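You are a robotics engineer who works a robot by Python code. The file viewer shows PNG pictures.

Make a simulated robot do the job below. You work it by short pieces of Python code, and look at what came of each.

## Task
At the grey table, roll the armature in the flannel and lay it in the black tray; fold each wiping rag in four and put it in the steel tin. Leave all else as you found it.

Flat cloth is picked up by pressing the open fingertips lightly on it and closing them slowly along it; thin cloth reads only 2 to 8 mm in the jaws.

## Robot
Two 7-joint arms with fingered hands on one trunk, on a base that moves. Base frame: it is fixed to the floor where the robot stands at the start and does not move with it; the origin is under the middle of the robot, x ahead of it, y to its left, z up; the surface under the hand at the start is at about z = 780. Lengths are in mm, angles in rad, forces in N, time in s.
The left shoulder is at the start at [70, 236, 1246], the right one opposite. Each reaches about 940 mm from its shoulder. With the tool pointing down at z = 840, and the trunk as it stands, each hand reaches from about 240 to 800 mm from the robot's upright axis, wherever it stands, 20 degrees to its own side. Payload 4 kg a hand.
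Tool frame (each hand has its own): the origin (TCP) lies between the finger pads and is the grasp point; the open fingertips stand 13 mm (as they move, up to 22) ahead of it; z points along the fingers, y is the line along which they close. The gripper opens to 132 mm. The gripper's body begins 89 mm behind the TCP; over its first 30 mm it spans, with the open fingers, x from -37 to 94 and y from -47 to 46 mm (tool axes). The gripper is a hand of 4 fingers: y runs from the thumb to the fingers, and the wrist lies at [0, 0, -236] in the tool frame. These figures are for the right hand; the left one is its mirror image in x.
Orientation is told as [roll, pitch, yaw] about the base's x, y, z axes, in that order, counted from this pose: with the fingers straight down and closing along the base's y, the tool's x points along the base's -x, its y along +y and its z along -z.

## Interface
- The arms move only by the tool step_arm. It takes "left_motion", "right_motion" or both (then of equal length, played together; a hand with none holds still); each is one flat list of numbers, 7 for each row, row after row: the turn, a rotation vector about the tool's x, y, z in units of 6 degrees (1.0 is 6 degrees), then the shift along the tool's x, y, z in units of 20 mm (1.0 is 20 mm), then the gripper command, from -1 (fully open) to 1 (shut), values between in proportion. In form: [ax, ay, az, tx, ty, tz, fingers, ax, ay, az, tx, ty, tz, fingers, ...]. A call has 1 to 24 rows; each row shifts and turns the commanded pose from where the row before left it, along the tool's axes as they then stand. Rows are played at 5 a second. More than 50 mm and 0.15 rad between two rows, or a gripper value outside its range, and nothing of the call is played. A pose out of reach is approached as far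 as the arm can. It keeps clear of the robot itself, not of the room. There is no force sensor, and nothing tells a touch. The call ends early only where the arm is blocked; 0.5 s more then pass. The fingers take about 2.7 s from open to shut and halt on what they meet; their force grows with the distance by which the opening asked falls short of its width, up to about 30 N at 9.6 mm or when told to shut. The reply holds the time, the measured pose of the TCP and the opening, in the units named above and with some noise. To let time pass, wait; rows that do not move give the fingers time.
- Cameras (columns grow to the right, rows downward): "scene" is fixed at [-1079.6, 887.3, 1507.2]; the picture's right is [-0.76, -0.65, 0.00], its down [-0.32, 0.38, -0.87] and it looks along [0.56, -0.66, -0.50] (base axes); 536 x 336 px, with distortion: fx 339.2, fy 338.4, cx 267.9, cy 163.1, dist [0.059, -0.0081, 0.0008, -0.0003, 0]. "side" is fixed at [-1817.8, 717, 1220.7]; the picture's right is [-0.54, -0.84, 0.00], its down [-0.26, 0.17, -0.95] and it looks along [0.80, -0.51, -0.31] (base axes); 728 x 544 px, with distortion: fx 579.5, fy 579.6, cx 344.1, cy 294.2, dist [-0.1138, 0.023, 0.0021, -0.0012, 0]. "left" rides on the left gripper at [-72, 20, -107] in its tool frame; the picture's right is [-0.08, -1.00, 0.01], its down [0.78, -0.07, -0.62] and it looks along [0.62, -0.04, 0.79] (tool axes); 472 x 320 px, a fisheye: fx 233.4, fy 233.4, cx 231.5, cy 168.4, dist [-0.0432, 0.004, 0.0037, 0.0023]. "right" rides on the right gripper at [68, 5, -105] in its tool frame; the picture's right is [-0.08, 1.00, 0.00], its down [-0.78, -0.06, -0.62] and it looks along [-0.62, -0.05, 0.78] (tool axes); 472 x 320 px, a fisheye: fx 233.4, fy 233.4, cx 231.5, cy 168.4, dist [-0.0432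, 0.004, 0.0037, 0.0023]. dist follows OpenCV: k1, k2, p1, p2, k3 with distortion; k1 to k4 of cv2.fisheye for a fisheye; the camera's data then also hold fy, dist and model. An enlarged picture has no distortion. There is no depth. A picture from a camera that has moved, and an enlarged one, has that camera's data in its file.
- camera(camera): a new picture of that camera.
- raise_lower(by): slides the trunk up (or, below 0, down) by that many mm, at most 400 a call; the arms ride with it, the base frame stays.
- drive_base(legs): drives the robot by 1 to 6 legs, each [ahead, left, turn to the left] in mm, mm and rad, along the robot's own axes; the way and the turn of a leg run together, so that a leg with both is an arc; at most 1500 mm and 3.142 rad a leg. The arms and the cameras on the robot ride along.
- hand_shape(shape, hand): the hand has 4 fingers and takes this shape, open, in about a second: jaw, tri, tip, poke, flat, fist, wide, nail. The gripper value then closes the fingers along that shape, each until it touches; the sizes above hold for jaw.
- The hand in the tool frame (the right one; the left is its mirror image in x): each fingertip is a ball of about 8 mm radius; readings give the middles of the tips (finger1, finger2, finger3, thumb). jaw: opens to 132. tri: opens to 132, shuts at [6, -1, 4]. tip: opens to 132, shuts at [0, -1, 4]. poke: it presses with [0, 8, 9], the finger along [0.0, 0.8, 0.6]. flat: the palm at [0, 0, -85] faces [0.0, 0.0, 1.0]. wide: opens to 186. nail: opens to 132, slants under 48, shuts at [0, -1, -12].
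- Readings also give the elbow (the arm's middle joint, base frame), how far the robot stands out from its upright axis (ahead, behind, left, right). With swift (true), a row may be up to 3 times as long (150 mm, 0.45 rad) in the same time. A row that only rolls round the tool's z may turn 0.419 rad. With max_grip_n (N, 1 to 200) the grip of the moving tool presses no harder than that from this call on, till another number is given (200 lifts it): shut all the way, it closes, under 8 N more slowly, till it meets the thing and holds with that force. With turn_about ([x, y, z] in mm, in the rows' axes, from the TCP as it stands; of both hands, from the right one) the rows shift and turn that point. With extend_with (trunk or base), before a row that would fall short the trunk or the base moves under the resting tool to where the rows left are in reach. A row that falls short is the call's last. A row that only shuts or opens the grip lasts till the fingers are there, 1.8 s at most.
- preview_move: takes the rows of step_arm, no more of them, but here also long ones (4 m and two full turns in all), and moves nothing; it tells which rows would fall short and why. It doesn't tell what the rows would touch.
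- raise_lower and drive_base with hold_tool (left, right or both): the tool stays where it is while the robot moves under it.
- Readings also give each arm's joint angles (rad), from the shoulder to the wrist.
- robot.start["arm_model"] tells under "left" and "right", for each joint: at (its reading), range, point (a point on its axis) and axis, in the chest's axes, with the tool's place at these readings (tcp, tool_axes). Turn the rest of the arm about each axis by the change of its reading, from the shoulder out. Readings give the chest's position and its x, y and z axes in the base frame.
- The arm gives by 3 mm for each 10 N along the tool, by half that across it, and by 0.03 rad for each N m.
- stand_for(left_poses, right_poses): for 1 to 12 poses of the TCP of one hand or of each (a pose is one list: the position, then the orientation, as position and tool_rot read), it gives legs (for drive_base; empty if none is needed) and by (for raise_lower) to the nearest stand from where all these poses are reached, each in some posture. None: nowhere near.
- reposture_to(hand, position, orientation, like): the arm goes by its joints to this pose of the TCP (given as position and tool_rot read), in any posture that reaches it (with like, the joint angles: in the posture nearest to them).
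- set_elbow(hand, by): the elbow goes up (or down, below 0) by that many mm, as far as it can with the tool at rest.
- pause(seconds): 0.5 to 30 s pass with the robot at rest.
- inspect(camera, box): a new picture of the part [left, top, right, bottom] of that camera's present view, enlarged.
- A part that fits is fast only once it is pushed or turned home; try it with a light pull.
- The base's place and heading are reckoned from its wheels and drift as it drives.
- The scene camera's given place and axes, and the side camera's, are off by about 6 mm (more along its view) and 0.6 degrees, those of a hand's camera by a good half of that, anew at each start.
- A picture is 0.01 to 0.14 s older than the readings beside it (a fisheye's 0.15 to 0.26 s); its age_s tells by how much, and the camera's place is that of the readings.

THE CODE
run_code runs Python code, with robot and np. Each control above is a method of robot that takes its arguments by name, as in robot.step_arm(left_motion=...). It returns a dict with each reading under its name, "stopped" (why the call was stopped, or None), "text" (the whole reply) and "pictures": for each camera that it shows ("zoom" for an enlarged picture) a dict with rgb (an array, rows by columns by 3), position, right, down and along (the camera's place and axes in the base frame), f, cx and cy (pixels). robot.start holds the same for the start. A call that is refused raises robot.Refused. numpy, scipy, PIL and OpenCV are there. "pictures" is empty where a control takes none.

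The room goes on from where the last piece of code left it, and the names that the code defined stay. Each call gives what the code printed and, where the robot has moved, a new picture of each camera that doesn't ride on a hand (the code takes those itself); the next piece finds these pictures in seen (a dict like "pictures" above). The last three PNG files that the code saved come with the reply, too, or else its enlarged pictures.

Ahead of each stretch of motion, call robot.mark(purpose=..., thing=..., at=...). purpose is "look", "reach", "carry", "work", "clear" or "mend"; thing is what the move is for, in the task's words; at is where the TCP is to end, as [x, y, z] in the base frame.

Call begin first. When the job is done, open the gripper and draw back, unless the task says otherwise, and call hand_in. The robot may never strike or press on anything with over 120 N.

Request:
begin()

```text
The code runs in /workdir/runs/start0.
time: 0.0
left_position: [466.0, 454.5, 932.7]
left_tool_rot: [0.004, 0.001, -0.007]
left_grip_width: 131.7
left_shape: jaw
left_fingertips: [[-23.2, 74.2, 5.3], [-0.1, 74.6, 5.0], [23.6, 73.5, 5.3], [0.7, -75.5, 3.9]]
left_joint angles: [-0.665, 2.168, 0.271, 1.869, -0.983, 0.298, -2.477]
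left_elbow: [217.9, 518.1, 1386.0]
right_position: [557.7, -24.2, 1013.2]
right_tool_rot: [-0.001, 0.007, 0.002]
right_grip_width: 132.0
right_shape: jaw
right_fingertips: [[23.3, 74.0, 5.0], [0.3, 73.7, 5.0], [-22.5, 73.8, 4.0], [-0.1, -75.2, 3.9]]
right_joint angles: [1.89, 0.18, -1.796, 1.438, -1.45, 0.337, 1.241]
right_elbow: [402.0, -267.8, 1347.9]
trunk travel left (down, up): [-725.0, 215.0]
robot x, y, heading: [1.0, 2.3, -0.006]
stands out: [610.0, 290.0, 600.0, 340.0]
chest position: [4.7, 2.0, 1245.3]
chest axes: [[1.0, 0.0, -0.0037], [0.0, 1.0, -0.0016], [0.0037, 0.0016, 1.0]]
at 0 s; pictures: scene, side
```

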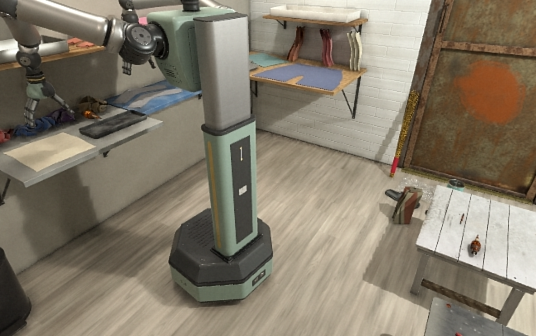

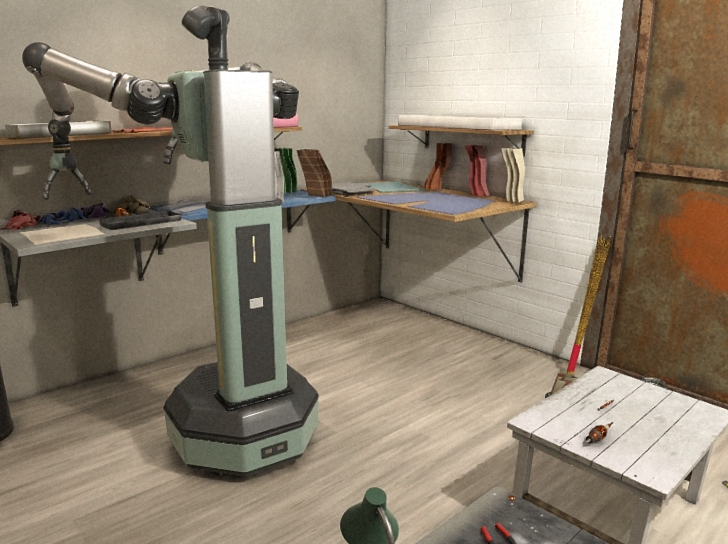

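```python
from PIL import Image
import numpy as np, cv2, json
def save(pic,name,scale=1):
    im=Image.fromarray(pic['rgb'])
    if scale!=1: im=im.resize((int(im.width*scale),int(im.height*scale)),Image.LANCZOS)
    im.save(name)
print(robot.start.keys())
print(robot.start['arm_model'])
L0=robot.camera(camera='left'); R0=robot.camera(camera='right')
print(L0['text'])
print({k:v for k,v in L0['pictures']['left'].items() if k!='rgb'})
save(L0['pictures']['left'],'l.png',2); save(R0['pictures']['right'],'r.png',2)
z=robot.inspect(camera='side',box=[0,110,240,290]); save(z['pictures']['zoom'],'z.png')
print({k:v for k,v in z['pictures']['zoom'].items() if k!='rgb'}, z['pictures']['zoom']['rgb'].shape)
```

```text
dict_keys(['stopped', 'text', 'time', 'left_position', 'left_tool_rot', 'left_grip_width', 'left_shape', 'left_fingertips', 'left_joint angles', 'left_elbow', 'right_position', 'right_tool_rot', 'right_grip_width', 'right_shape', 'right_fingertips', 'right_joint angles', 'right_elbow', 'trunk travel left (down, up)', 'robot x, y, heading', 'stands out', 'chest position', 'chest axes', 'pictures', 'arm_model'])
{'left': {'at': [-0.66462, 2.16683, 0.27088, 1.87012, -0.98262, 0.29793, -2.47662], 'range': [[-1.15192, 2.96706], [-0.40143, 2.56563], [-2.56563, 2.56563], [0.03491, 2.51327], [-1.46608, 1.46608], [-2.00713, 2.00713], [-3.00197, 3.00197]], 'point': [[65.4, 160.2, 0.8], [65.4, 233.5, 0.9], [101.4, 319.7, 47.2], [213.3, 516.0, 142.2], [443.5, 431.1, 3.4], [458.2, 449.6, -71.4], [458.5, 450.0, -126.4]], 'axis': [[0.0, -1.0, -0.0016], [0.7894, 0.001, -0.6139], [-0.3446, -0.8268, -0.4445], [-0.2782, 0.5422, -0.7928], [-0.5937, -0.7459, -0.3018], [-0.7826, 0.6226, 0.0006], [-0.005, -0.0072, 1.0]], 'slides': [False, False, False, False, False, False, False], 'tcp':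 [459.4, 451.3, -307.8], 'tool_axes': [[-1.0, 0.0071, -0.0049], [0.0071, 0.9999, 0.0072], [0.005, 0.0072, -1.0]]}, 'right': {'at': [1.88967, 0.18029, -1.79612, 1.43745, -1.4495, 0.33598, 1.24058], 'range': [[-1.15192, 2.96706], [-0.40143, 2.56563], [-2.56563, 2.56563], [0.03491, 2.51327], [-1.46608, 1.46608], [-2.00713, 2.00713], [-3.00197, 3.00197]], 'point': [[65.4, -164.3, 0.3], [65.4, -237.5, 0.1], [162.7, -256.3, 32.6], [397.0, -269.9, 103.5], [525.4, -19.8, 82.4], [550.0, -28.0, 8.3], [550.0, -27.9, -46.7]], 'axis': [[0.0, -1.0, -0.0016], [0.317, 0.0015, -0.9484], [0.9331, -0.1798, 0.3116], [-0.271, 0.2182, 0.9375], [0.8933, -0.3057, 0.3294], [0.323, 0.9464, 0.0022], [0.0004, 0.0021, -1.0]], 'slides': [False, False, False, False, False, False, False], 'tcp': [550.1, -27.5, -228.0], 'tool_axes': [[-1.0, -0.0012, -0.0004], [-0.0012, 1.0, 0.0021], [0.0004, 0.0021, -1.0]]}}
taken
{'position': array([ 538.9,  473. , 1039. ]), 'right': array([ 0.0721, -0.9973, -0.013 ]), 'down': array([-0.7829, -0.0647,  0.6188]), 'along': array([-0.6179, -0.0344, -0.7855]), 'f': 233.4, 'cx': 231.5, 'cy': 168.4, 'fy': 233.4, 'dist': array([-0.0432,  0.004 ,  0.0037,  0.0023]), 'model': 'fisheye', 'age_s': 0.164}
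{'position': array([-1817.8,   717. ,  1220.7]), 'right': array([-0.5351, -0.8448,  0.    ]), 'down': array([-0.2638,  0.1671, -0.95  ]), 'along': array([ 0.8025, -0.5083, -0.3123]), 'f': 1635.1, 'cx': 1022.5, 'cy': 552.0, 'age_s': 0.051} (543, 728, 3)
at 0 s; pictures: l.png, r.png, z.png
```

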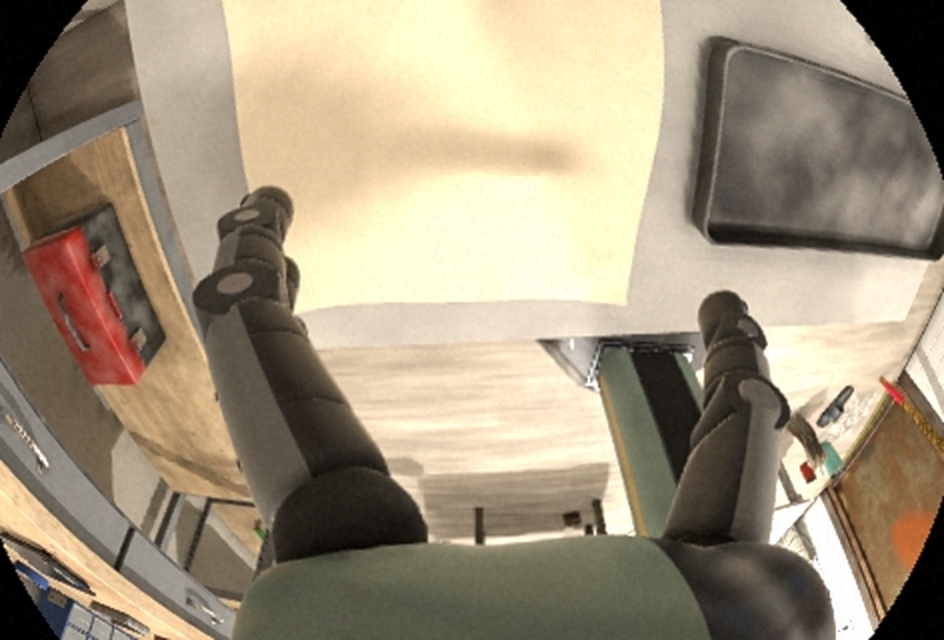

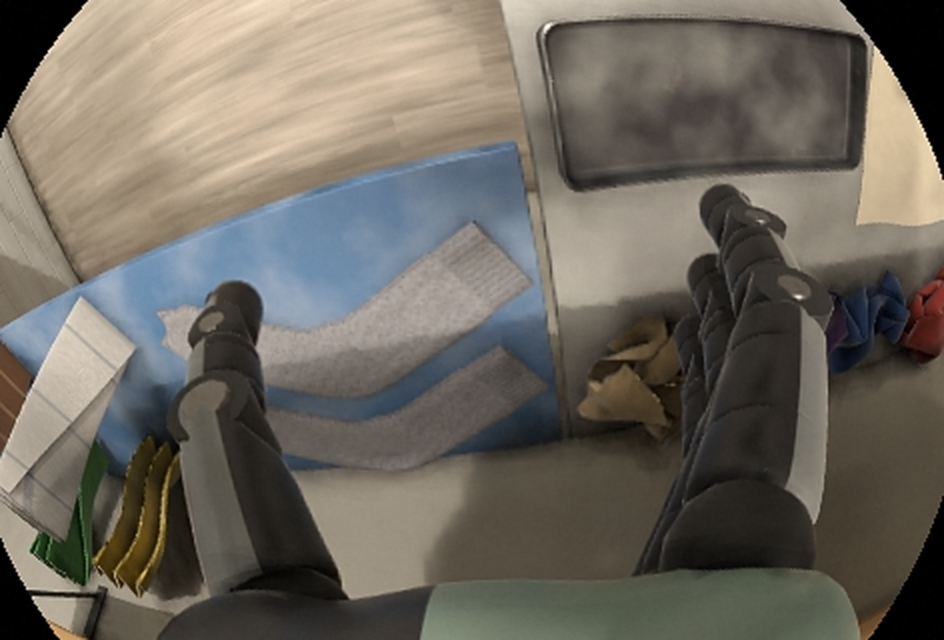

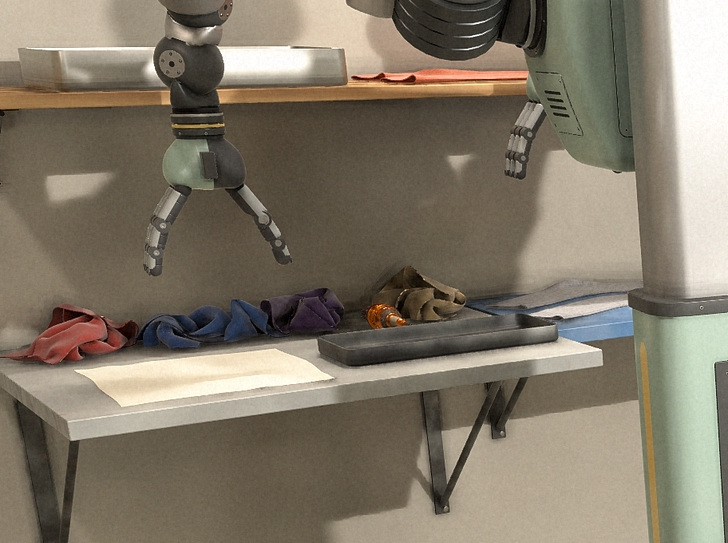

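```python
z=robot.inspect(camera='side',box=[0,185,120,275]); save(z['pictures']['zoom'],'z1.png',1.5); Z1=z['pictures']['zoom']
z=robot.inspect(camera='side',box=[90,175,210,265]); save(z['pictures']['zoom'],'z2.png',1.5); Z2=z['pictures']['zoom']
z=robot.inspect(camera='scene',box=[0,70,180,200]); save(z['pictures']['zoom'],'z3.png',2); Z3=z['pictures']['zoom']
```

```text
at 0 s; pictures: z1.png, z2.png, z3.png
```

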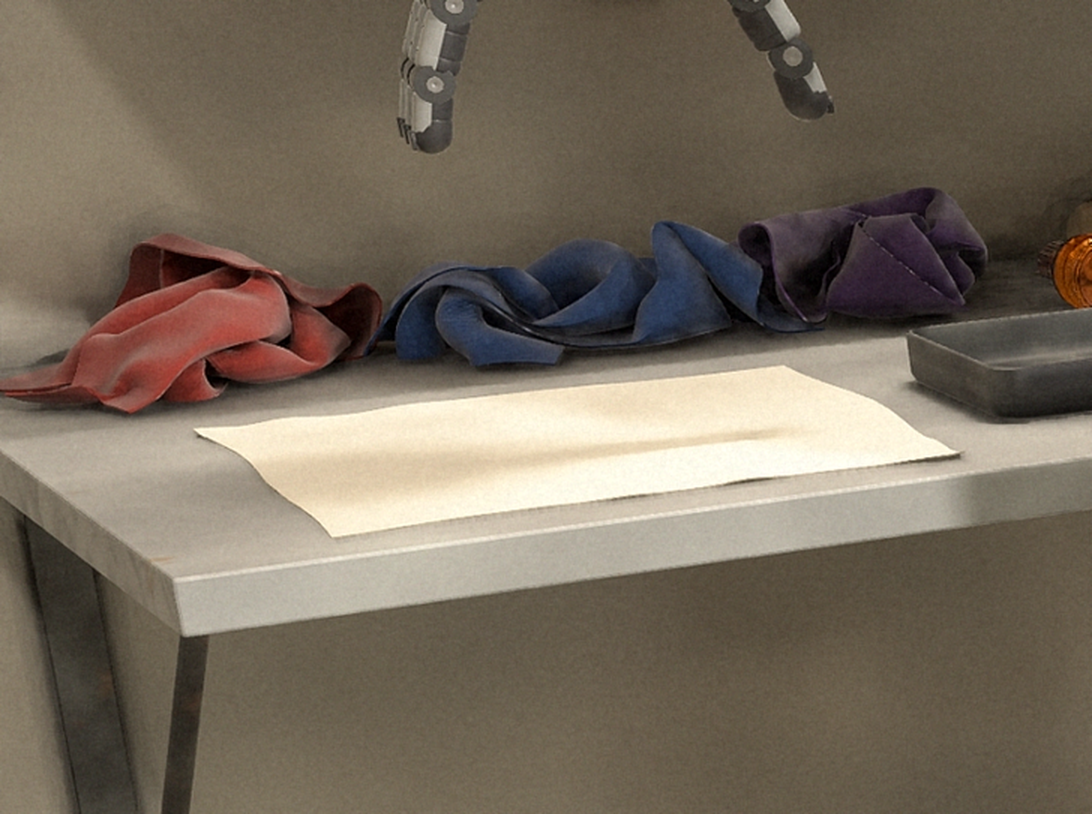

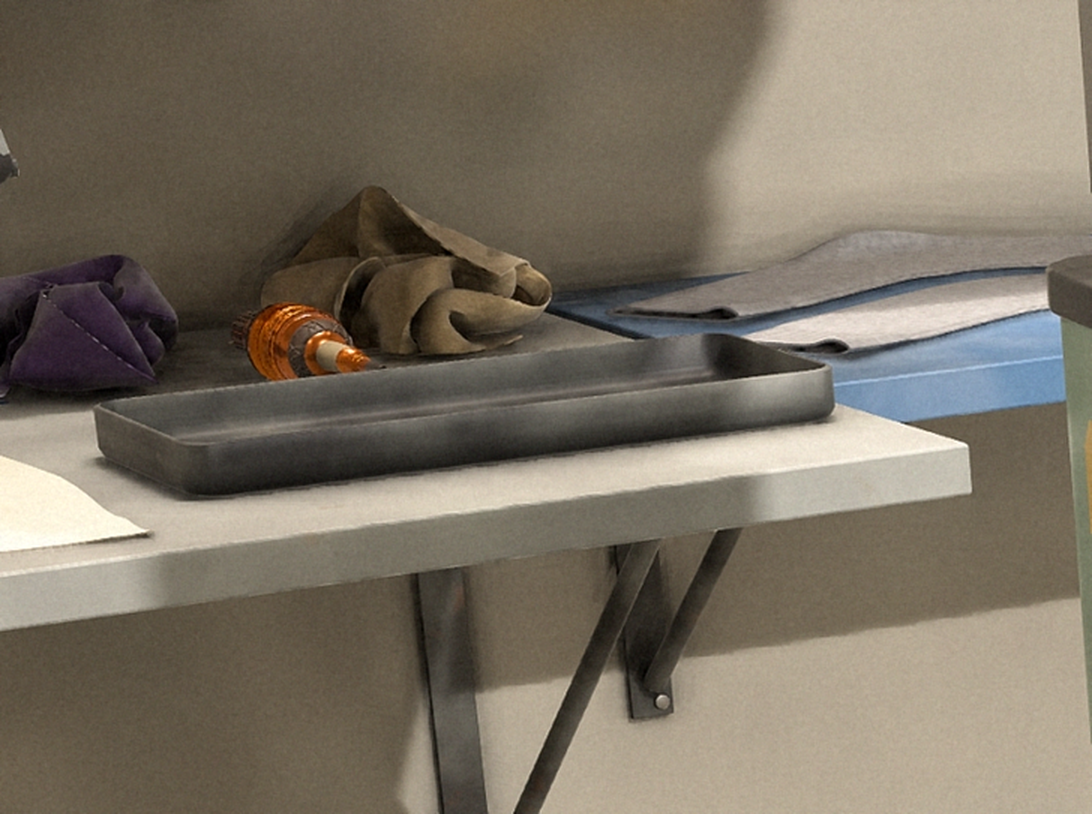

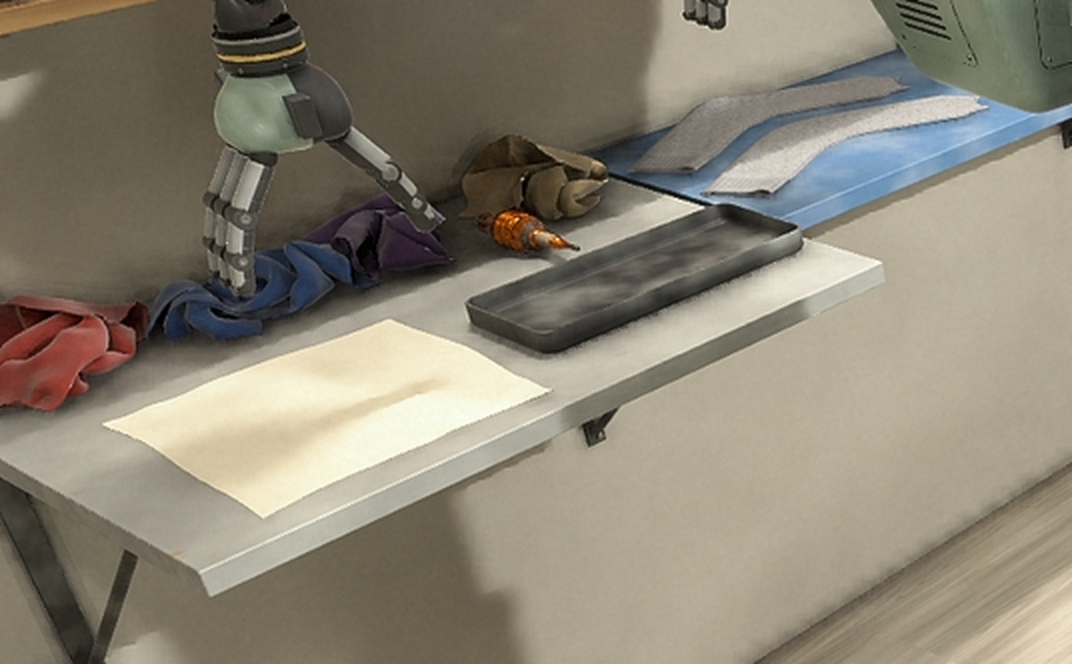

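```python
z=robot.inspect(camera='side',box=[0,90,130,180]); save(z['pictures']['zoom'],'z1.png',1.5); Z4=z['pictures']['zoom']
z=robot.inspect(camera='side',box=[90,90,220,180]); save(z['pictures']['zoom'],'z2.png',1.5); Z5=z['pictures']['zoom']
z=robot.inspect(camera='scene',box=[0,0,180,120]); save(z['pictures']['zoom'],'z3.png',2); Z6=z['pictures']['zoom']
```

```text
at 0 s; pictures: z1.png, z2.png, z3.png
```

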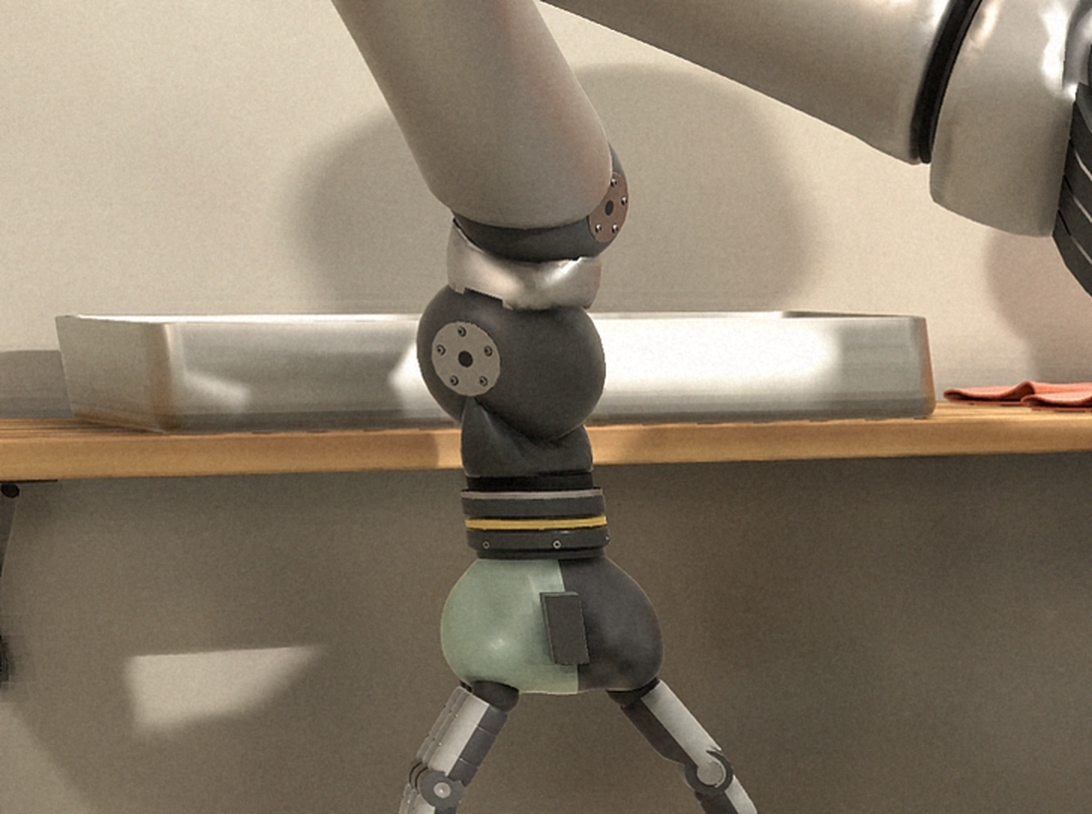

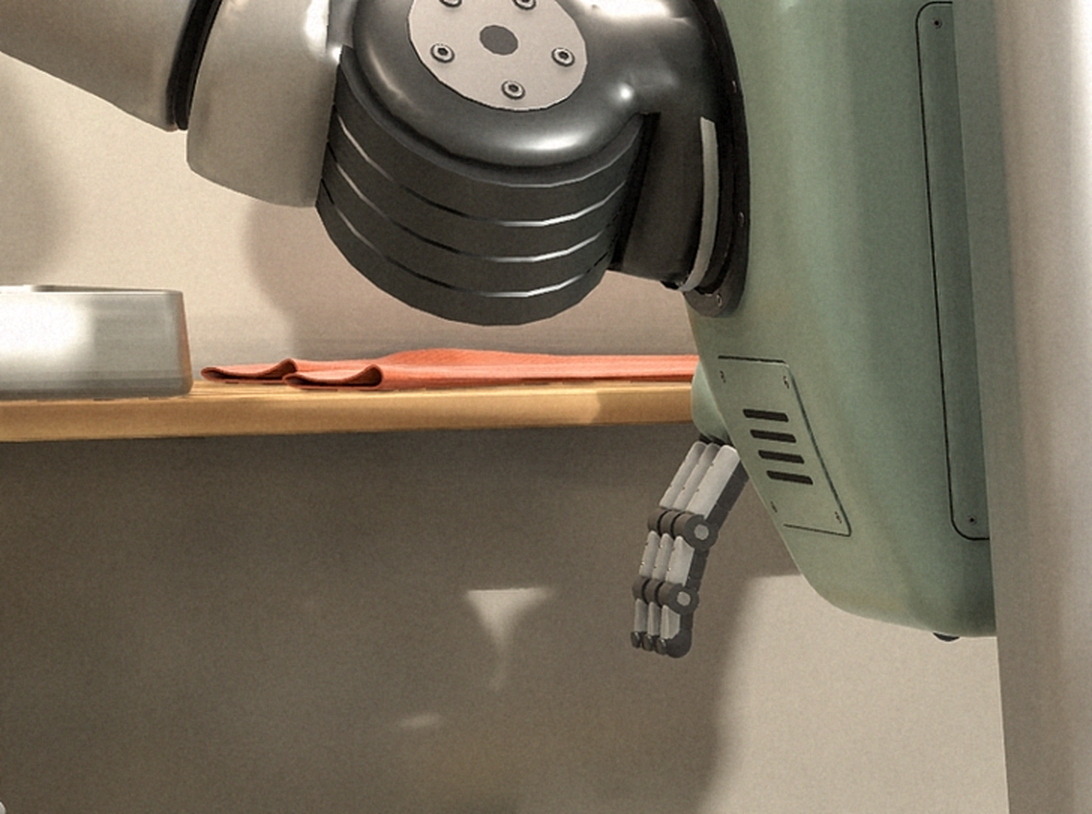

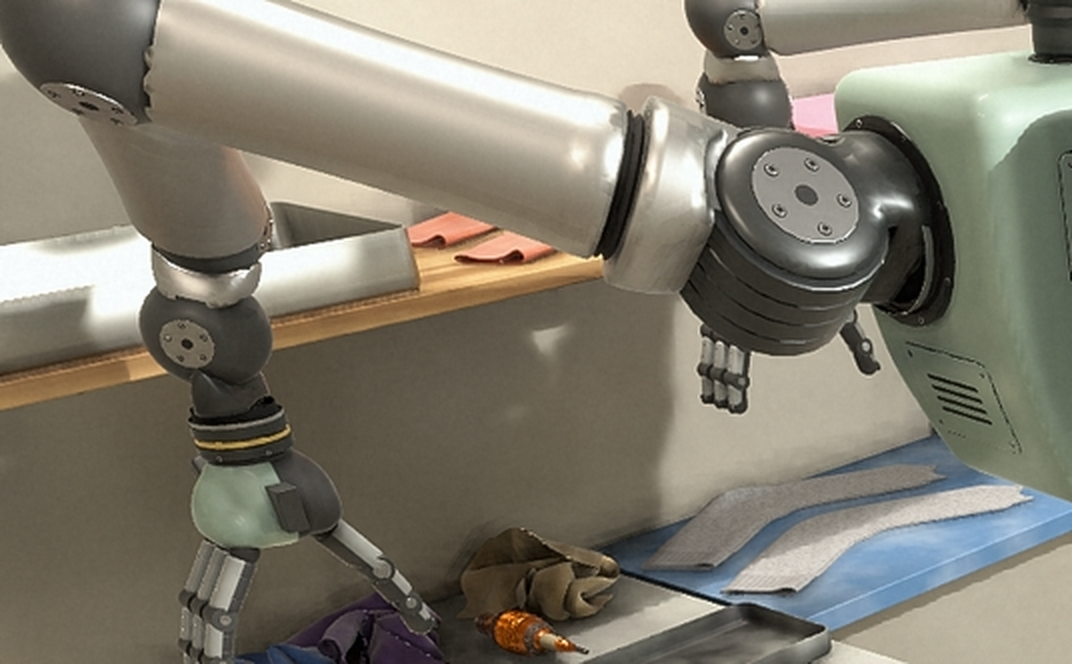

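```python
from scipy.spatial.transform import Rotation as Rot
def ray(pic,u,v,s=1):
    u=(u+0.5)/s-0.5; v=(v+0.5)/s-0.5
    f=pic['f']; fy=pic.get('fy',f)
    if 'dist' in pic and pic.get('dist') is not None:
        K=np.array([[f,0,pic['cx']],[0,fy,pic['cy']],[0,0,1.]])
        if pic.get('model')=='fisheye':
            xd=(u-pic['cx'])/f; yd=(v-pic['cy'])/fy; rd=np.hypot(xd,yd); th=rd; k=pic['dist']
            for i in range(20):
                th=rd/(1+k[0]*th**2+k[1]*th**4+k[2]*th**6+k[3]*th**8)
            d=np.array([np.sin(th)*xd/max(rd,1e-9),np.sin(th)*yd/max(rd,1e-9),np.cos(th)])
        else:
            p=cv2.undistortPoints(np.array([[[u,v]]],float),K,np.array(pic['dist'],float))[0,0]; d=np.array([p[0],p[1],1])
    else: d=np.array([(u-pic['cx'])/f,(v-pic['cy'])/fy,1])
    w=d[0]*np.array(pic['right'])+d[1]*np.array(pic['down'])+d[2]*np.array(pic['along'])
    return np.array(pic['position'],float),w/np.linalg.norm(w)
def onz(pic,u,v,z,s=1):
    o,d=ray(pic,u,v,s); return o+d*(z-o[2])/d[2]
def tri(*rays):
    A=np.zeros((3,3)); b=np.zeros(3)
    for o,d in rays:
        M=np.eye(3)-np.outer(d,d); A+=M; b+=M@o
    p=np.linalg.solve(A,b)
    return p,[round(float(np.linalg.norm(np.cross(p-o,d))),1) for o,d in rays]
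def proj(pic,P):
    P=np.asarray(P,float); q=P-np.array(pic['position'])
    x=q@np.array(pic['right']); y=q@np.array(pic['down']); z=q@np.array(pic['along'])
    f=pic['f']; fy=pic.get('fy',f)
    if pic.get('dist') is not None:
        k=pic['dist']
        if pic.get('model')=='fisheye':
            r=np.hypot(x,y); th=np.arctan2(r,z); td=th*(1+k[0]*th**2+k[1]*th**4+k[2]*th**6+k[3]*th**8)
            xd=td*x/np.maximum(r,1e-9); yd=td*y/np.maximum(r,1e-9)
        else:
            a=x/z;b=y/z;r2=a*a+b*b; c=1+k[0]*r2+k[1]*r2**2+k[4]*r2**3
            xd=a*c+2*k[2]*a*b+k[3]*(r2+2*a*a); yd=b*c+k[2]*(r2+2*b*b)+2*k[3]*a*b
    else: xd=x/z; yd=y/z
    return np.stack([f*xd+pic['cx'],fy*yd+pic['cy']],-1)
def ortho(pic,z=780,xr=(250,900),yr=(-150,800),s=1.2,grid=50,name=None):
    # up = +x, left = +y
    xs=np.arange(xr[1],xr[0],-1/s); ys=np.arange(yr[1],yr[0],-1/s)
    Y,X=np.meshgrid(ys,xs); P=np.stack([X,Y,np.full_like(X,z)],-1)
    uv=proj(pic,P).astype(np.float32)
    im=cv2.remap(pic['rgb'],uv[...,0],uv[...,1],cv2.INTER_CUBIC)
    im=np.ascontiguousarray(im)
    if grid:
        ov=im.copy()
        for x in range(int(np.ceil(xr[0]/grid))*grid,int(xr[1])+1,grid):
            r=int(round((xr[1]-x)*s)); cv2.line(ov,(0,r),(im.shape[1],r),(0,255,255),1)
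        for y in range(int(np.ceil(yr[0]/grid))*grid,int(yr[1])+1,grid):
            c=int(round((yr[1]-y)*s)); cv2.line(ov,(c,0),(c,im.shape[0]),(0,255,255),1)
        im=cv2.addWeighted(im,0.75,ov,0.25,0)
        for x in range(int(np.ceil(xr[0]/grid))*grid,int(xr[1])+1,grid):
            r=int(round((xr[1]-x)*s)); cv2.putText(im,str(x),(2,r-2),0,0.4,(255,0,255),1)
        for y in range(int(np.ceil(yr[0]/grid))*grid,int(yr[1])+1,grid):
            c=int(round((yr[1]-y)*s)); cv2.putText(im,str(y),(c+2,12),0,0.4,(255,0,255),1)
    if name: Image.fromarray(im).save(name)
    return im
np.set_printoptions(precision=1,suppress=True)
Lp=L0['pictures']['left']; Rp=R0['pictures']['right']
print('table near-left',tri(ray(Z1,175,578,1.5),ray(Z3,199,571,2)))
print('table near-right',tri(ray(Z2,967,443,1.5),ray(Z3,882,263,2),ray(Lp,903,322,2)))
print('flannel near-left',tri(ray(Z1,332,537,1.5),ray(Z3,264,517,2)))
print('flannel near-right',tri(ray(Z1,961,453,1.5),ray(Z3,552,390,2),ray(Lp,626,305,2)))
print('flannel far-left',tri(ray(Z1,195,429,1.5),ray(Z3,103,424,2)))
print('flannel far-right',tri(ray(Z1,785,366,1.5),ray(Z3,391,320,2),ray(Rp,857,224,2)))
print('armature tip',tri(ray(Z2,385,367,1.5),ray(Z3,579,248,2)))
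print('tin right front top',tri(ray(Z4,922,318,1.5),ray(Z6,406,229,2)))
print('tin right front bottom',tri(ray(Z4,932,414,1.5),ray(Z6,419,287,2)))
print('tin right back top',tri(ray(Z4,790,312,1.5),ray(Z6,275,203,2)))
ortho(Lp,name='a.png'); ortho(Rp,name='b.png'); ortho(Z3,name='c.png');
```

```text
table near-left (array([353.7, 649.1, 776.8]), [15.2, 15.2])
table near-right (array([394.9,   1.2, 792. ]), [15.1, 29.7, 14.7])
flannel near-left (array([393.6, 588.9, 779.7]), [17.0, 17.0])
flannel near-right (array([382.8, 351.4, 795.6]), [17.7, 22.8, 6.1])
flannel far-left (array([670.4, 620.1, 780.1]), [18.4, 18.4])
flannel far-right (array([638.3, 376.4, 793.3]), [20.5, 23.9, 9.0])
armature tip (array([662. , 185.2, 806.2]), [21.9, 21.9])
tin right front top (array([ 685.5,  231.8, 1192.3]), [20.9, 20.9])
tin right front bottom (array([ 696.7,  230.2, 1143.7]), [20.9, 20.9])
tin right back top (array([ 879.2,  262.1, 1194.2]), [23.0, 23.0])
at 0 s; pictures: a.png, b.png, c.png
```

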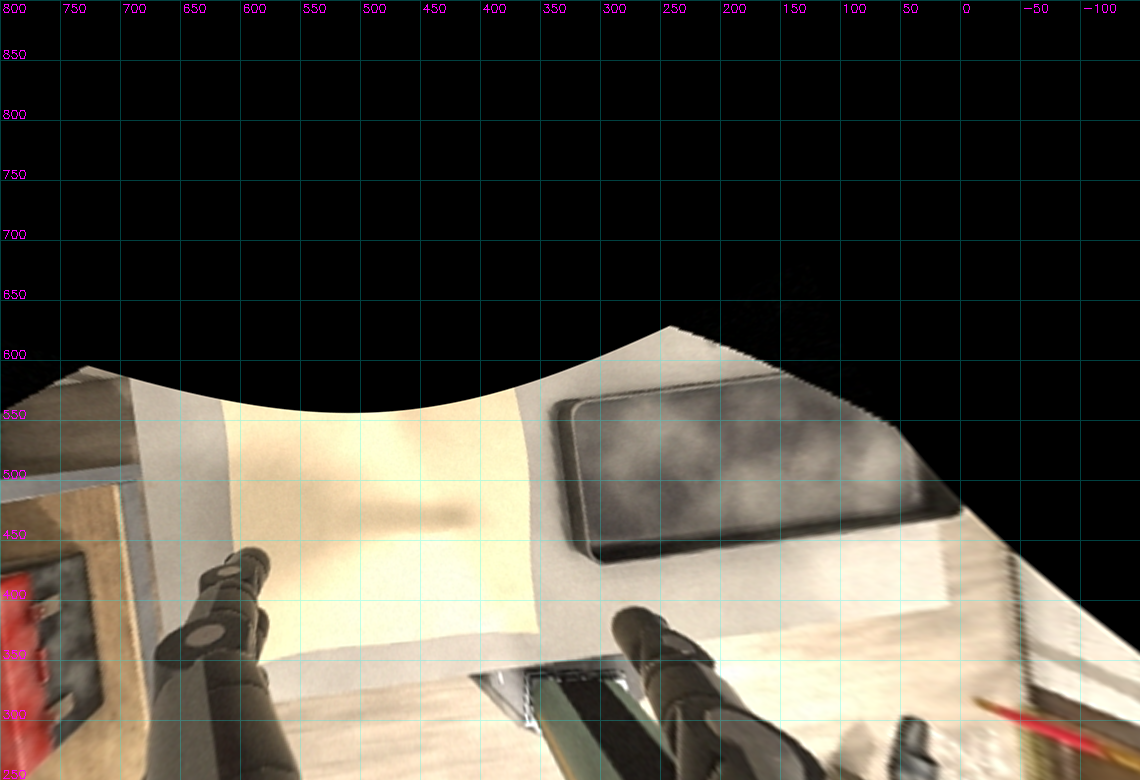

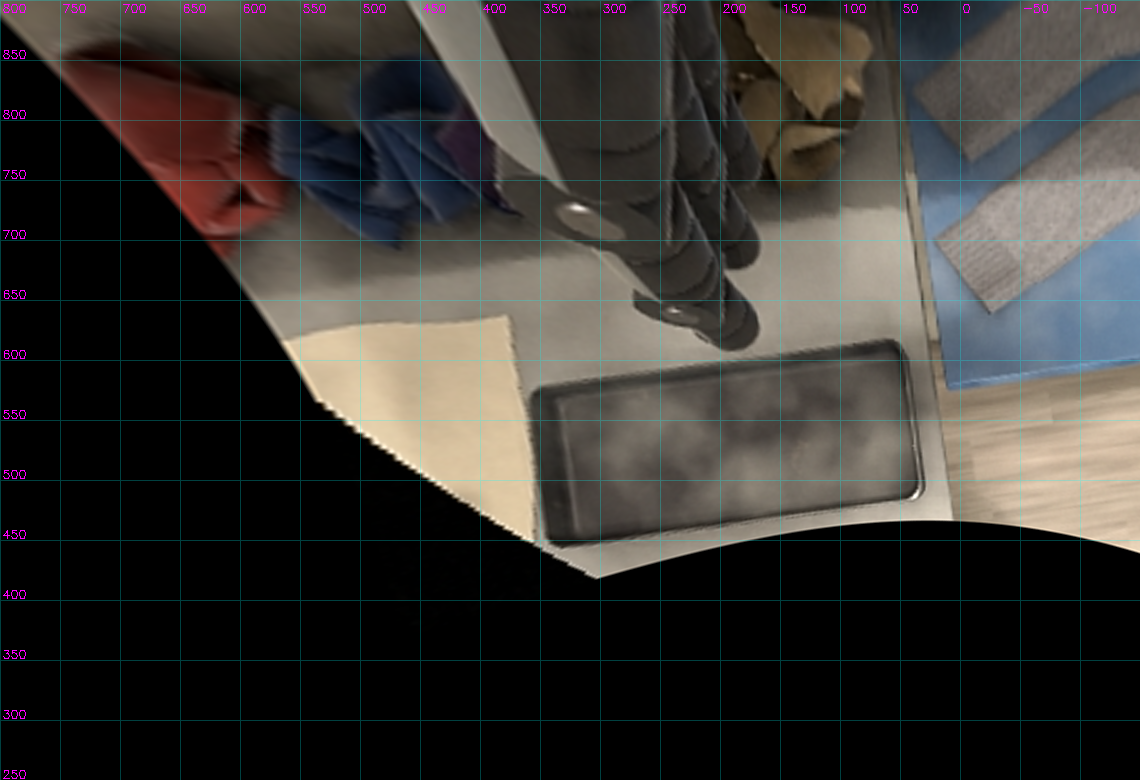

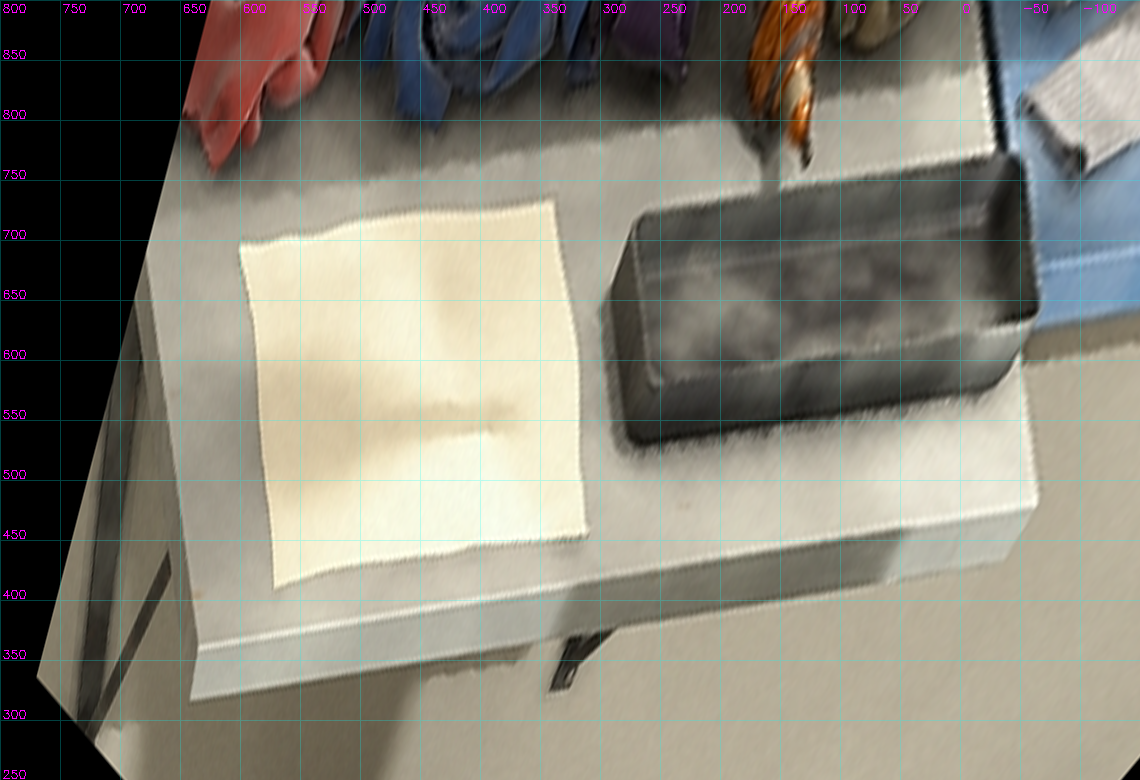

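```python
def zoom(cam,box,name=None,s=1.5):
    p=robot.inspect(camera=cam,box=[int(b) for b in box])['pictures']['zoom']
    if name: save(p,name,s)
    return p
Za=zoom('left',[280,0,472,200],'z1.png',2)
Zb=zoom('right',[250,0,472,240],'z2.png',2)
Zc=zoom('scene',[0,40,120,160],'z3.png',3)
for p in (Za,Zb,Zc): print(p['rgb'].shape,{k:v for k,v in p.items() if k!='rgb'})
```

```text
(472, 472, 3) {'position': array([ 538.9,  473. , 1039. ]), 'right': array([ 0.1, -1. , -0. ]), 'down': array([-0.8, -0.1,  0.6]), 'along': array([-0.6, -0. , -0.8]), 'f': 197.7, 'cx': 47.7, 'cy': 423.9, 'age_s': 0.164}
(472, 472, 3) {'position': array([ 490.6,  -20.2, 1118.4]), 'right': array([ 0.1,  1. , -0. ]), 'down': array([ 0.8, -0.1,  0.6]), 'along': array([ 0.6, -0. , -0.8]), 'f': 173.2, 'cx': 100.4, 'cy': 371.3, 'age_s': 0.16}
(332, 536, 3) {'position': array([-1079.6,   887.3,  1507.2]), 'right': array([-0.8, -0.6,  0. ]), 'down': array([-0.3,  0.4, -0.9]), 'along': array([ 0.6, -0.7, -0.5]), 'f': 951.6, 'cx': 775.7, 'cy': 340.5, 'age_s': 0.028}
at 0 s; pictures: z1.png, z2.png, z3.png
```

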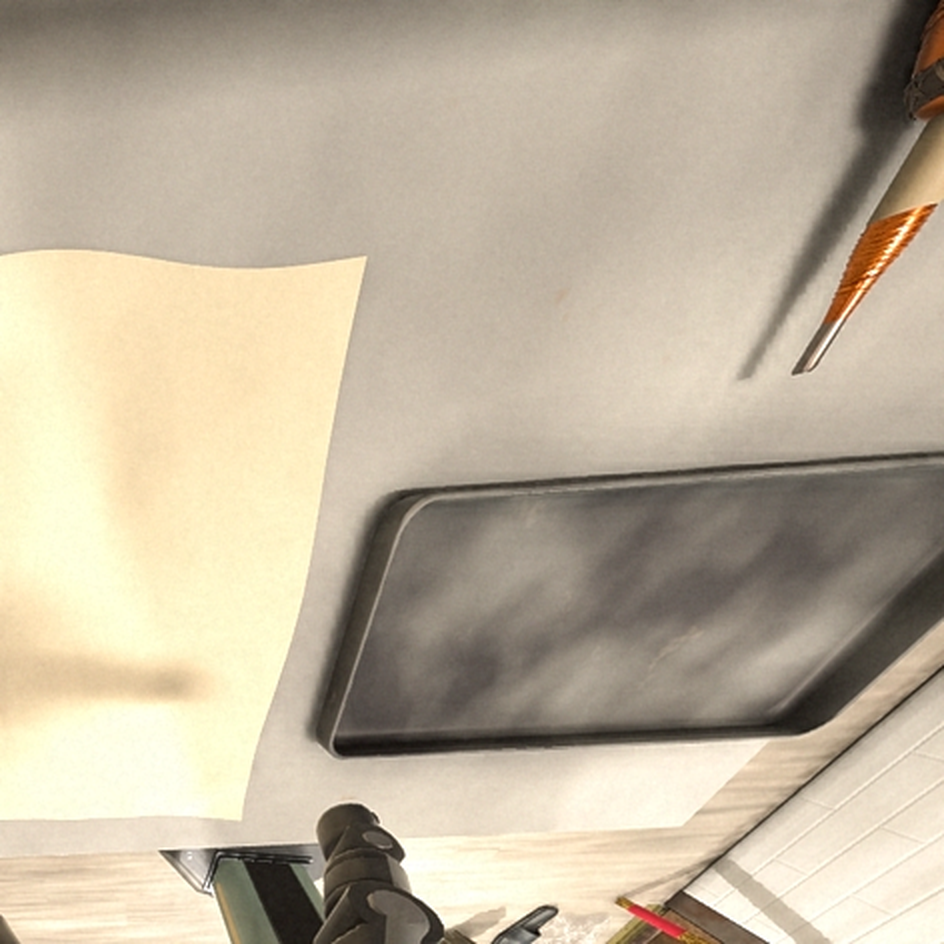

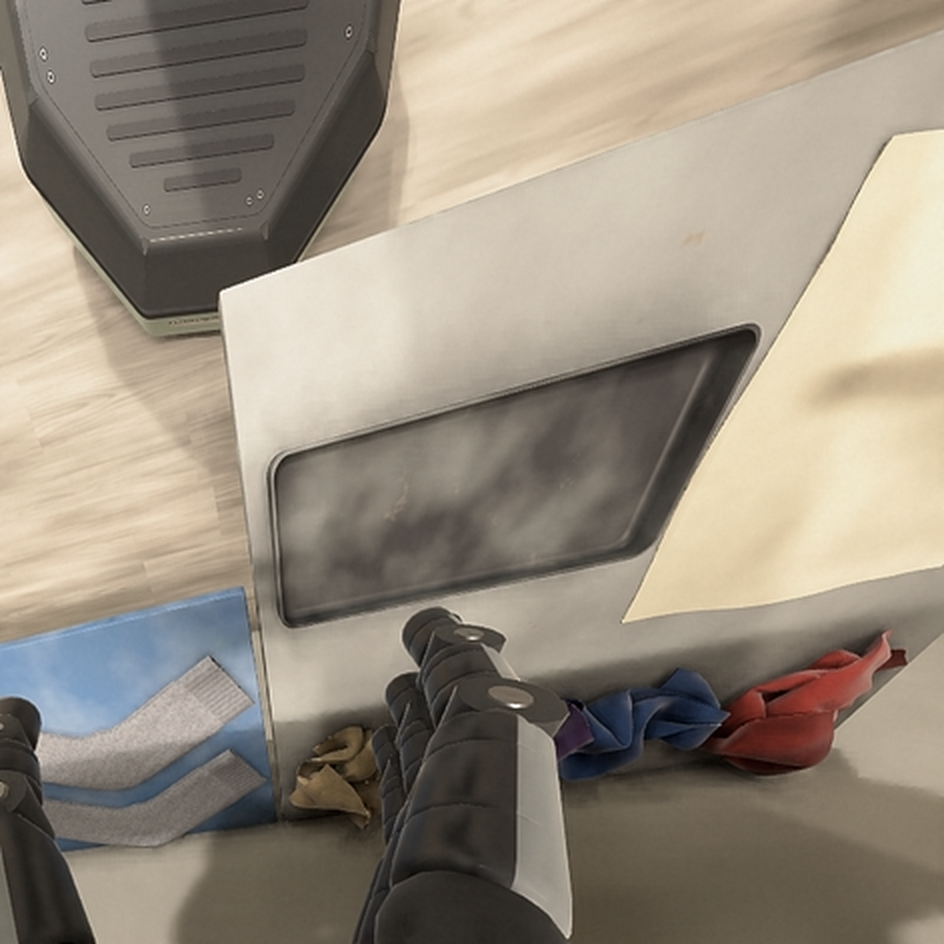

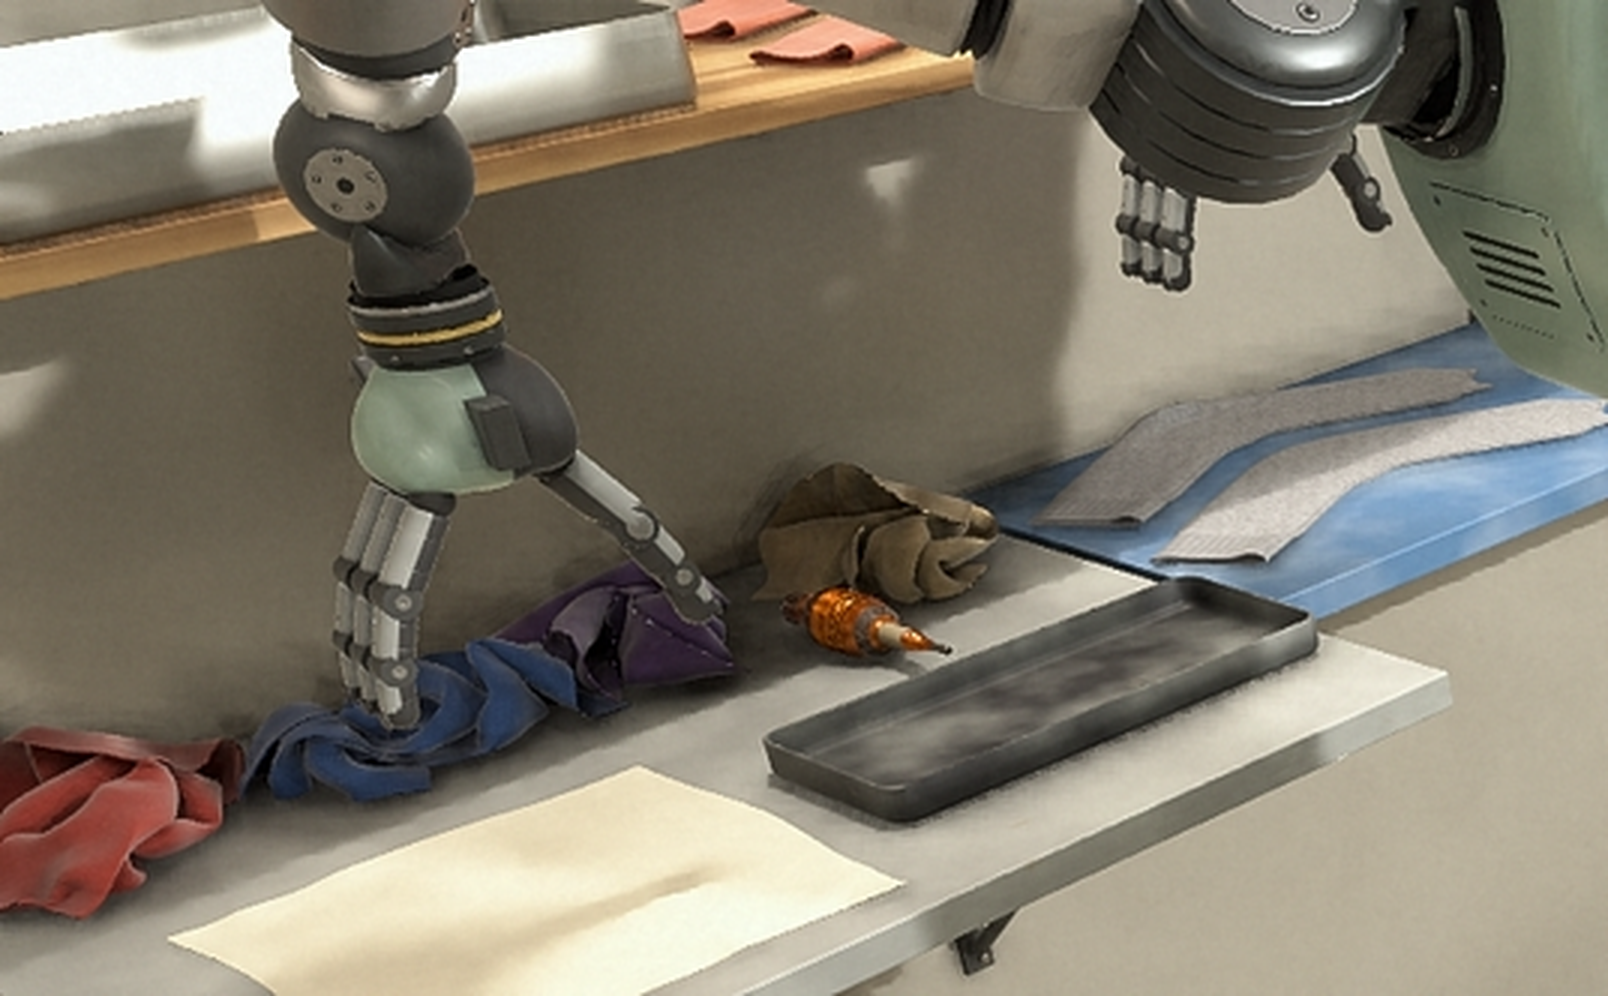

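```python
from scipy.optimize import least_squares
R_down=np.array([[-1,0,0],[0,1,0],[0,0,-1.]])
def rpy2R(r): return Rot.from_euler('xyz',r).as_matrix()@R_down
def R2rpy(R): return Rot.from_matrix(R@R_down.T).as_euler('xyz')
S=robot.start
def tipsW(S,h):
    R=rpy2R(S[h+'_tool_rot']); return np.array(S[h+'_position'])+np.array(S[h+'_fingertips'])@R.T
print(tipsW(S,'left'),tipsW(S,'right'))
print(tri(ray(Za,689,824,2),ray(Zb,220,292,2)),tri(ray(Za,242,820,2),ray(Zb,893,136,2)),tri(ray(Za,367,256,2),ray(Zb,622,622,2)))
obs={ 'tnr':[(Za,'left',689,824,2),(Zb,'right',220,292,2),(Z2,'side',967,443,1.5),(Zc,'scene',1446,672,3)],
 'fnr':[(Za,'left',242,820,2),(Zb,'right',893,136,2),(Z1,'side',961,453,1.5),(Zc,'scene',907,883,3)],
 'ffr':[(Za,'left',367,256,2),(Zb,'right',622,622,2),(Z1,'side',785,366,1.5),(Zc,'scene',640,765,3)],
 'tip':[(Za,'left',801,374,2),(Z2,'side',385,367,1.5),(Zc,'scene',950,651,3)],
 'tnl':[(Z1,'side',175,578,1.5),(Z3,'scene',199,571,2)],
 'fnl':[(Z1,'side',332,537,1.5),(Z3,'scene',264,517,2)],
 'ffl':[(Z1,'side',195,429,1.5),(Zc,'scene',168,939,3)],
 'tinb':[(Z4,'side',790,312,1.5),(Z6,'scene',275,203,2)],
 'tinf':[(Z4,'side',922,318,1.5),(Z6,'scene',406,229,2)],
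 'Lth':[(Z1,'side',808,100,1.5),(Zc,'scene',702,602,3)],
 'Lf':[(Z1,'side',433,135,1.5),(Zc,'scene',400,708,3)],
 'Rf':[(Z5,'side',676,642,1.5),(Zc,'scene',1178,277,3)],
}
tl=tipsW(S,'left'); tr=tipsW(S,'right')
known={'Lth':tl[3],'Lf':tl[np.argmin(tl[:3,0])],'Rf':tr[np.argmin(tr[:3,0])]}
planar={'tnr':0,'tnl':0,'fnr':3,'ffr':2,'fnl':2,'ffl':2}
cams=['scene','side','left','right']; names=list(obs)
def corr(pic,c):
    R=Rot.from_rotvec(c[:3]).as_matrix(); p=dict(pic)
    for k in('right','down','along'): p[k]=R@np.array(pic[k])
    p['position']=np.array(pic['position'])+c[3:]; return p
def res(x):
    C={c:x[6*i:6*i+6] for i,c in enumerate(cams)}; zt=x[24]; P=x[25:].reshape(-1,3); r=[]
    for n,p in zip(names,P):
        for pic,c,u,v,s in obs[n]:
            o,d=ray(corr(pic,C[c]),u,v,s); r+=list(np.cross(p-o,d)/1.2)
        if n in known: r+=list((p-known[n])/3)
        if n in planar: r.append((p[2]-zt-planar[n])/1.0)
    for c in cams:
        k=1 if c in('scene','side') else 0.5
        r+=list(C[c][:3]/(0.0105*k))+list(C[c][3:]/(6*k))
    r.append((zt-780)/10)
    return np.array(r)
x0=np.r_[np.zeros(24),780,np.concatenate([tri(*[ray(p,u,v,s) for p,c,u,v,s in obs[n]])[0] for n in names])]
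sol=least_squares(res,x0,x_scale=np.r_[np.tile([.01]*3+[5]*3,4),5,np.full(len(names)*3,5)])
x=sol.x; CC={c:x[6*i:6*i+6] for i,c in enumerate(cams)}
for c in cams: print(c,np.degrees(CC[c][:3]).round(2).tolist(),CC[c][3:])
print('zt',x[24],'cost',sol.cost)
for n,p in zip(names,x[25:].reshape(-1,3)): print(n,p,tri(*[ray(corr(pp,CC[c]),u,v,s) for pp,c,u,v,s in obs[n]])[1],known.get(n))
```

```text
[[489.7 528.6 927.7]
 [466.6 529.1 928. ]
 [442.9 528.2 927.7]
 [464.8 379.  928.5]] [[ 534.2   49.7 1008.3]
 [ 557.2   49.5 1008.1]
 [ 580.    49.6 1009. ]
 [ 557.9  -99.4 1009.4]]
(array([399.4,  -1.3, 776.4]), [3.9, 3.9]) (array([378.3, 350.7, 782.3]), [3.4, 3.4]) (array([633.9, 378.5, 778.8]), [3.5, 3.5])
scene [0.72, 0.89, 0.22] [ 5.7 -2.3 -4.7]
side [-0.16, 0.04, -0.21] [-1.5 -0.3  1. ]
left [-0.13, -0.16, 0.11] [2.1 1.8 2.2]
right [0.05, 0.13, 0.1] [-3.2 -1.   2.2]
zt 778.7511626021025 cost 10.660622812181673
tnr [398.9  -3.1 778.7] [0.4, 0.6, 0.4, 0.1] None
fnr [375.9 350.8 781.7] [0.7, 0.3, 0.5, 0.4] None
ffr [633.6 380.6 780.4] [0.6, 0.3, 0.6, 0.5] None
tip [612.8 201.3 799.1] [0.9, 1.1, 0.2] None
tnl [303.  655.2 778.9] [0.8, 0.8] None
fnl [342.8 596.5 780.8] [0.1, 0.1] None
ffl [604.6 627.8 781.1] [0.3, 0.3] None
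tinb [ 824.8  274.9 1178. ] [0.4, 0.4] None
tinf [ 642.1  243.6 1177. ] [0.6, 0.6] None
Lth [464.4 379.2 926.1] [1.2, 1.2] [464.8 379.  928.5]
Lf [443.5 529.3 924.7] [0.0, 0.0] [442.9 528.2 927.7]
Rf [ 534.    48.3 1010.4] [0.4, 0.4] [ 534.2   49.7 1008.3]
at 0 s; pictures: none, as the robot has not moved
```

```python
ZT=779.0
def fix(p,cam):
    return corr(p,CC[cam]) if cam in('scene','side') else p
def zoom(cam,box,name=None,s=1.5):
    p=robot.inspect(camera=cam,box=[int(b) for b in box])['pictures']['zoom']
    if name: save(p,name,s)
    return fix(p,cam)
TH=np.arctan2(95.9,658.3); RT=Rot.from_euler('z',TH).as_matrix(); OT=np.array([398.9,-3.1,ZT])
def W2T(p): return (np.asarray(p,float)-OT)@RT
def T2W(p): return np.asarray(p,float)@RT.T+OT
def picT(p):
    q=dict(p); q['position']=W2T(p['position'])
    for k in('right','down','along'): q[k]=np.array(p[k])@RT
    return q
for n,p in zip(names,x[25:].reshape(-1,3)): print(n,W2T(p))
print('robot',W2T([0,0,0]))
A1=picT(zoom('side',[110,190,170,235],'z1.png',1.5)); A2=picT(zoom('scene',[60,85,130,128],'z2.png',2))
A3=picT(zoom('left',[380,0,472,90],'z3.png',2))
```

```text
tnr [-0.   0.1 -0.3]
fnr [ 28.3 353.6   2.7]
ffr [287.6 345.9   1.4]
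tip [241.2 171.4  20.1]
tnl [  0.  665.3  -0.1]
fnl [ 30.9 601.4   1.8]
ffl [294.5 594.7   2.1]
tinb [461.6 213.7 399. ]
tinf [276.3 209.1 398. ]
Lth [119.9 368.9 147.1]
Lf [120.9 520.5 145.7]
Rf [141.1  31.4 231.4]
robot [-394.3   60.6 -779. ]
at 0 s; pictures: z1.png, z2.png, z3.png
```

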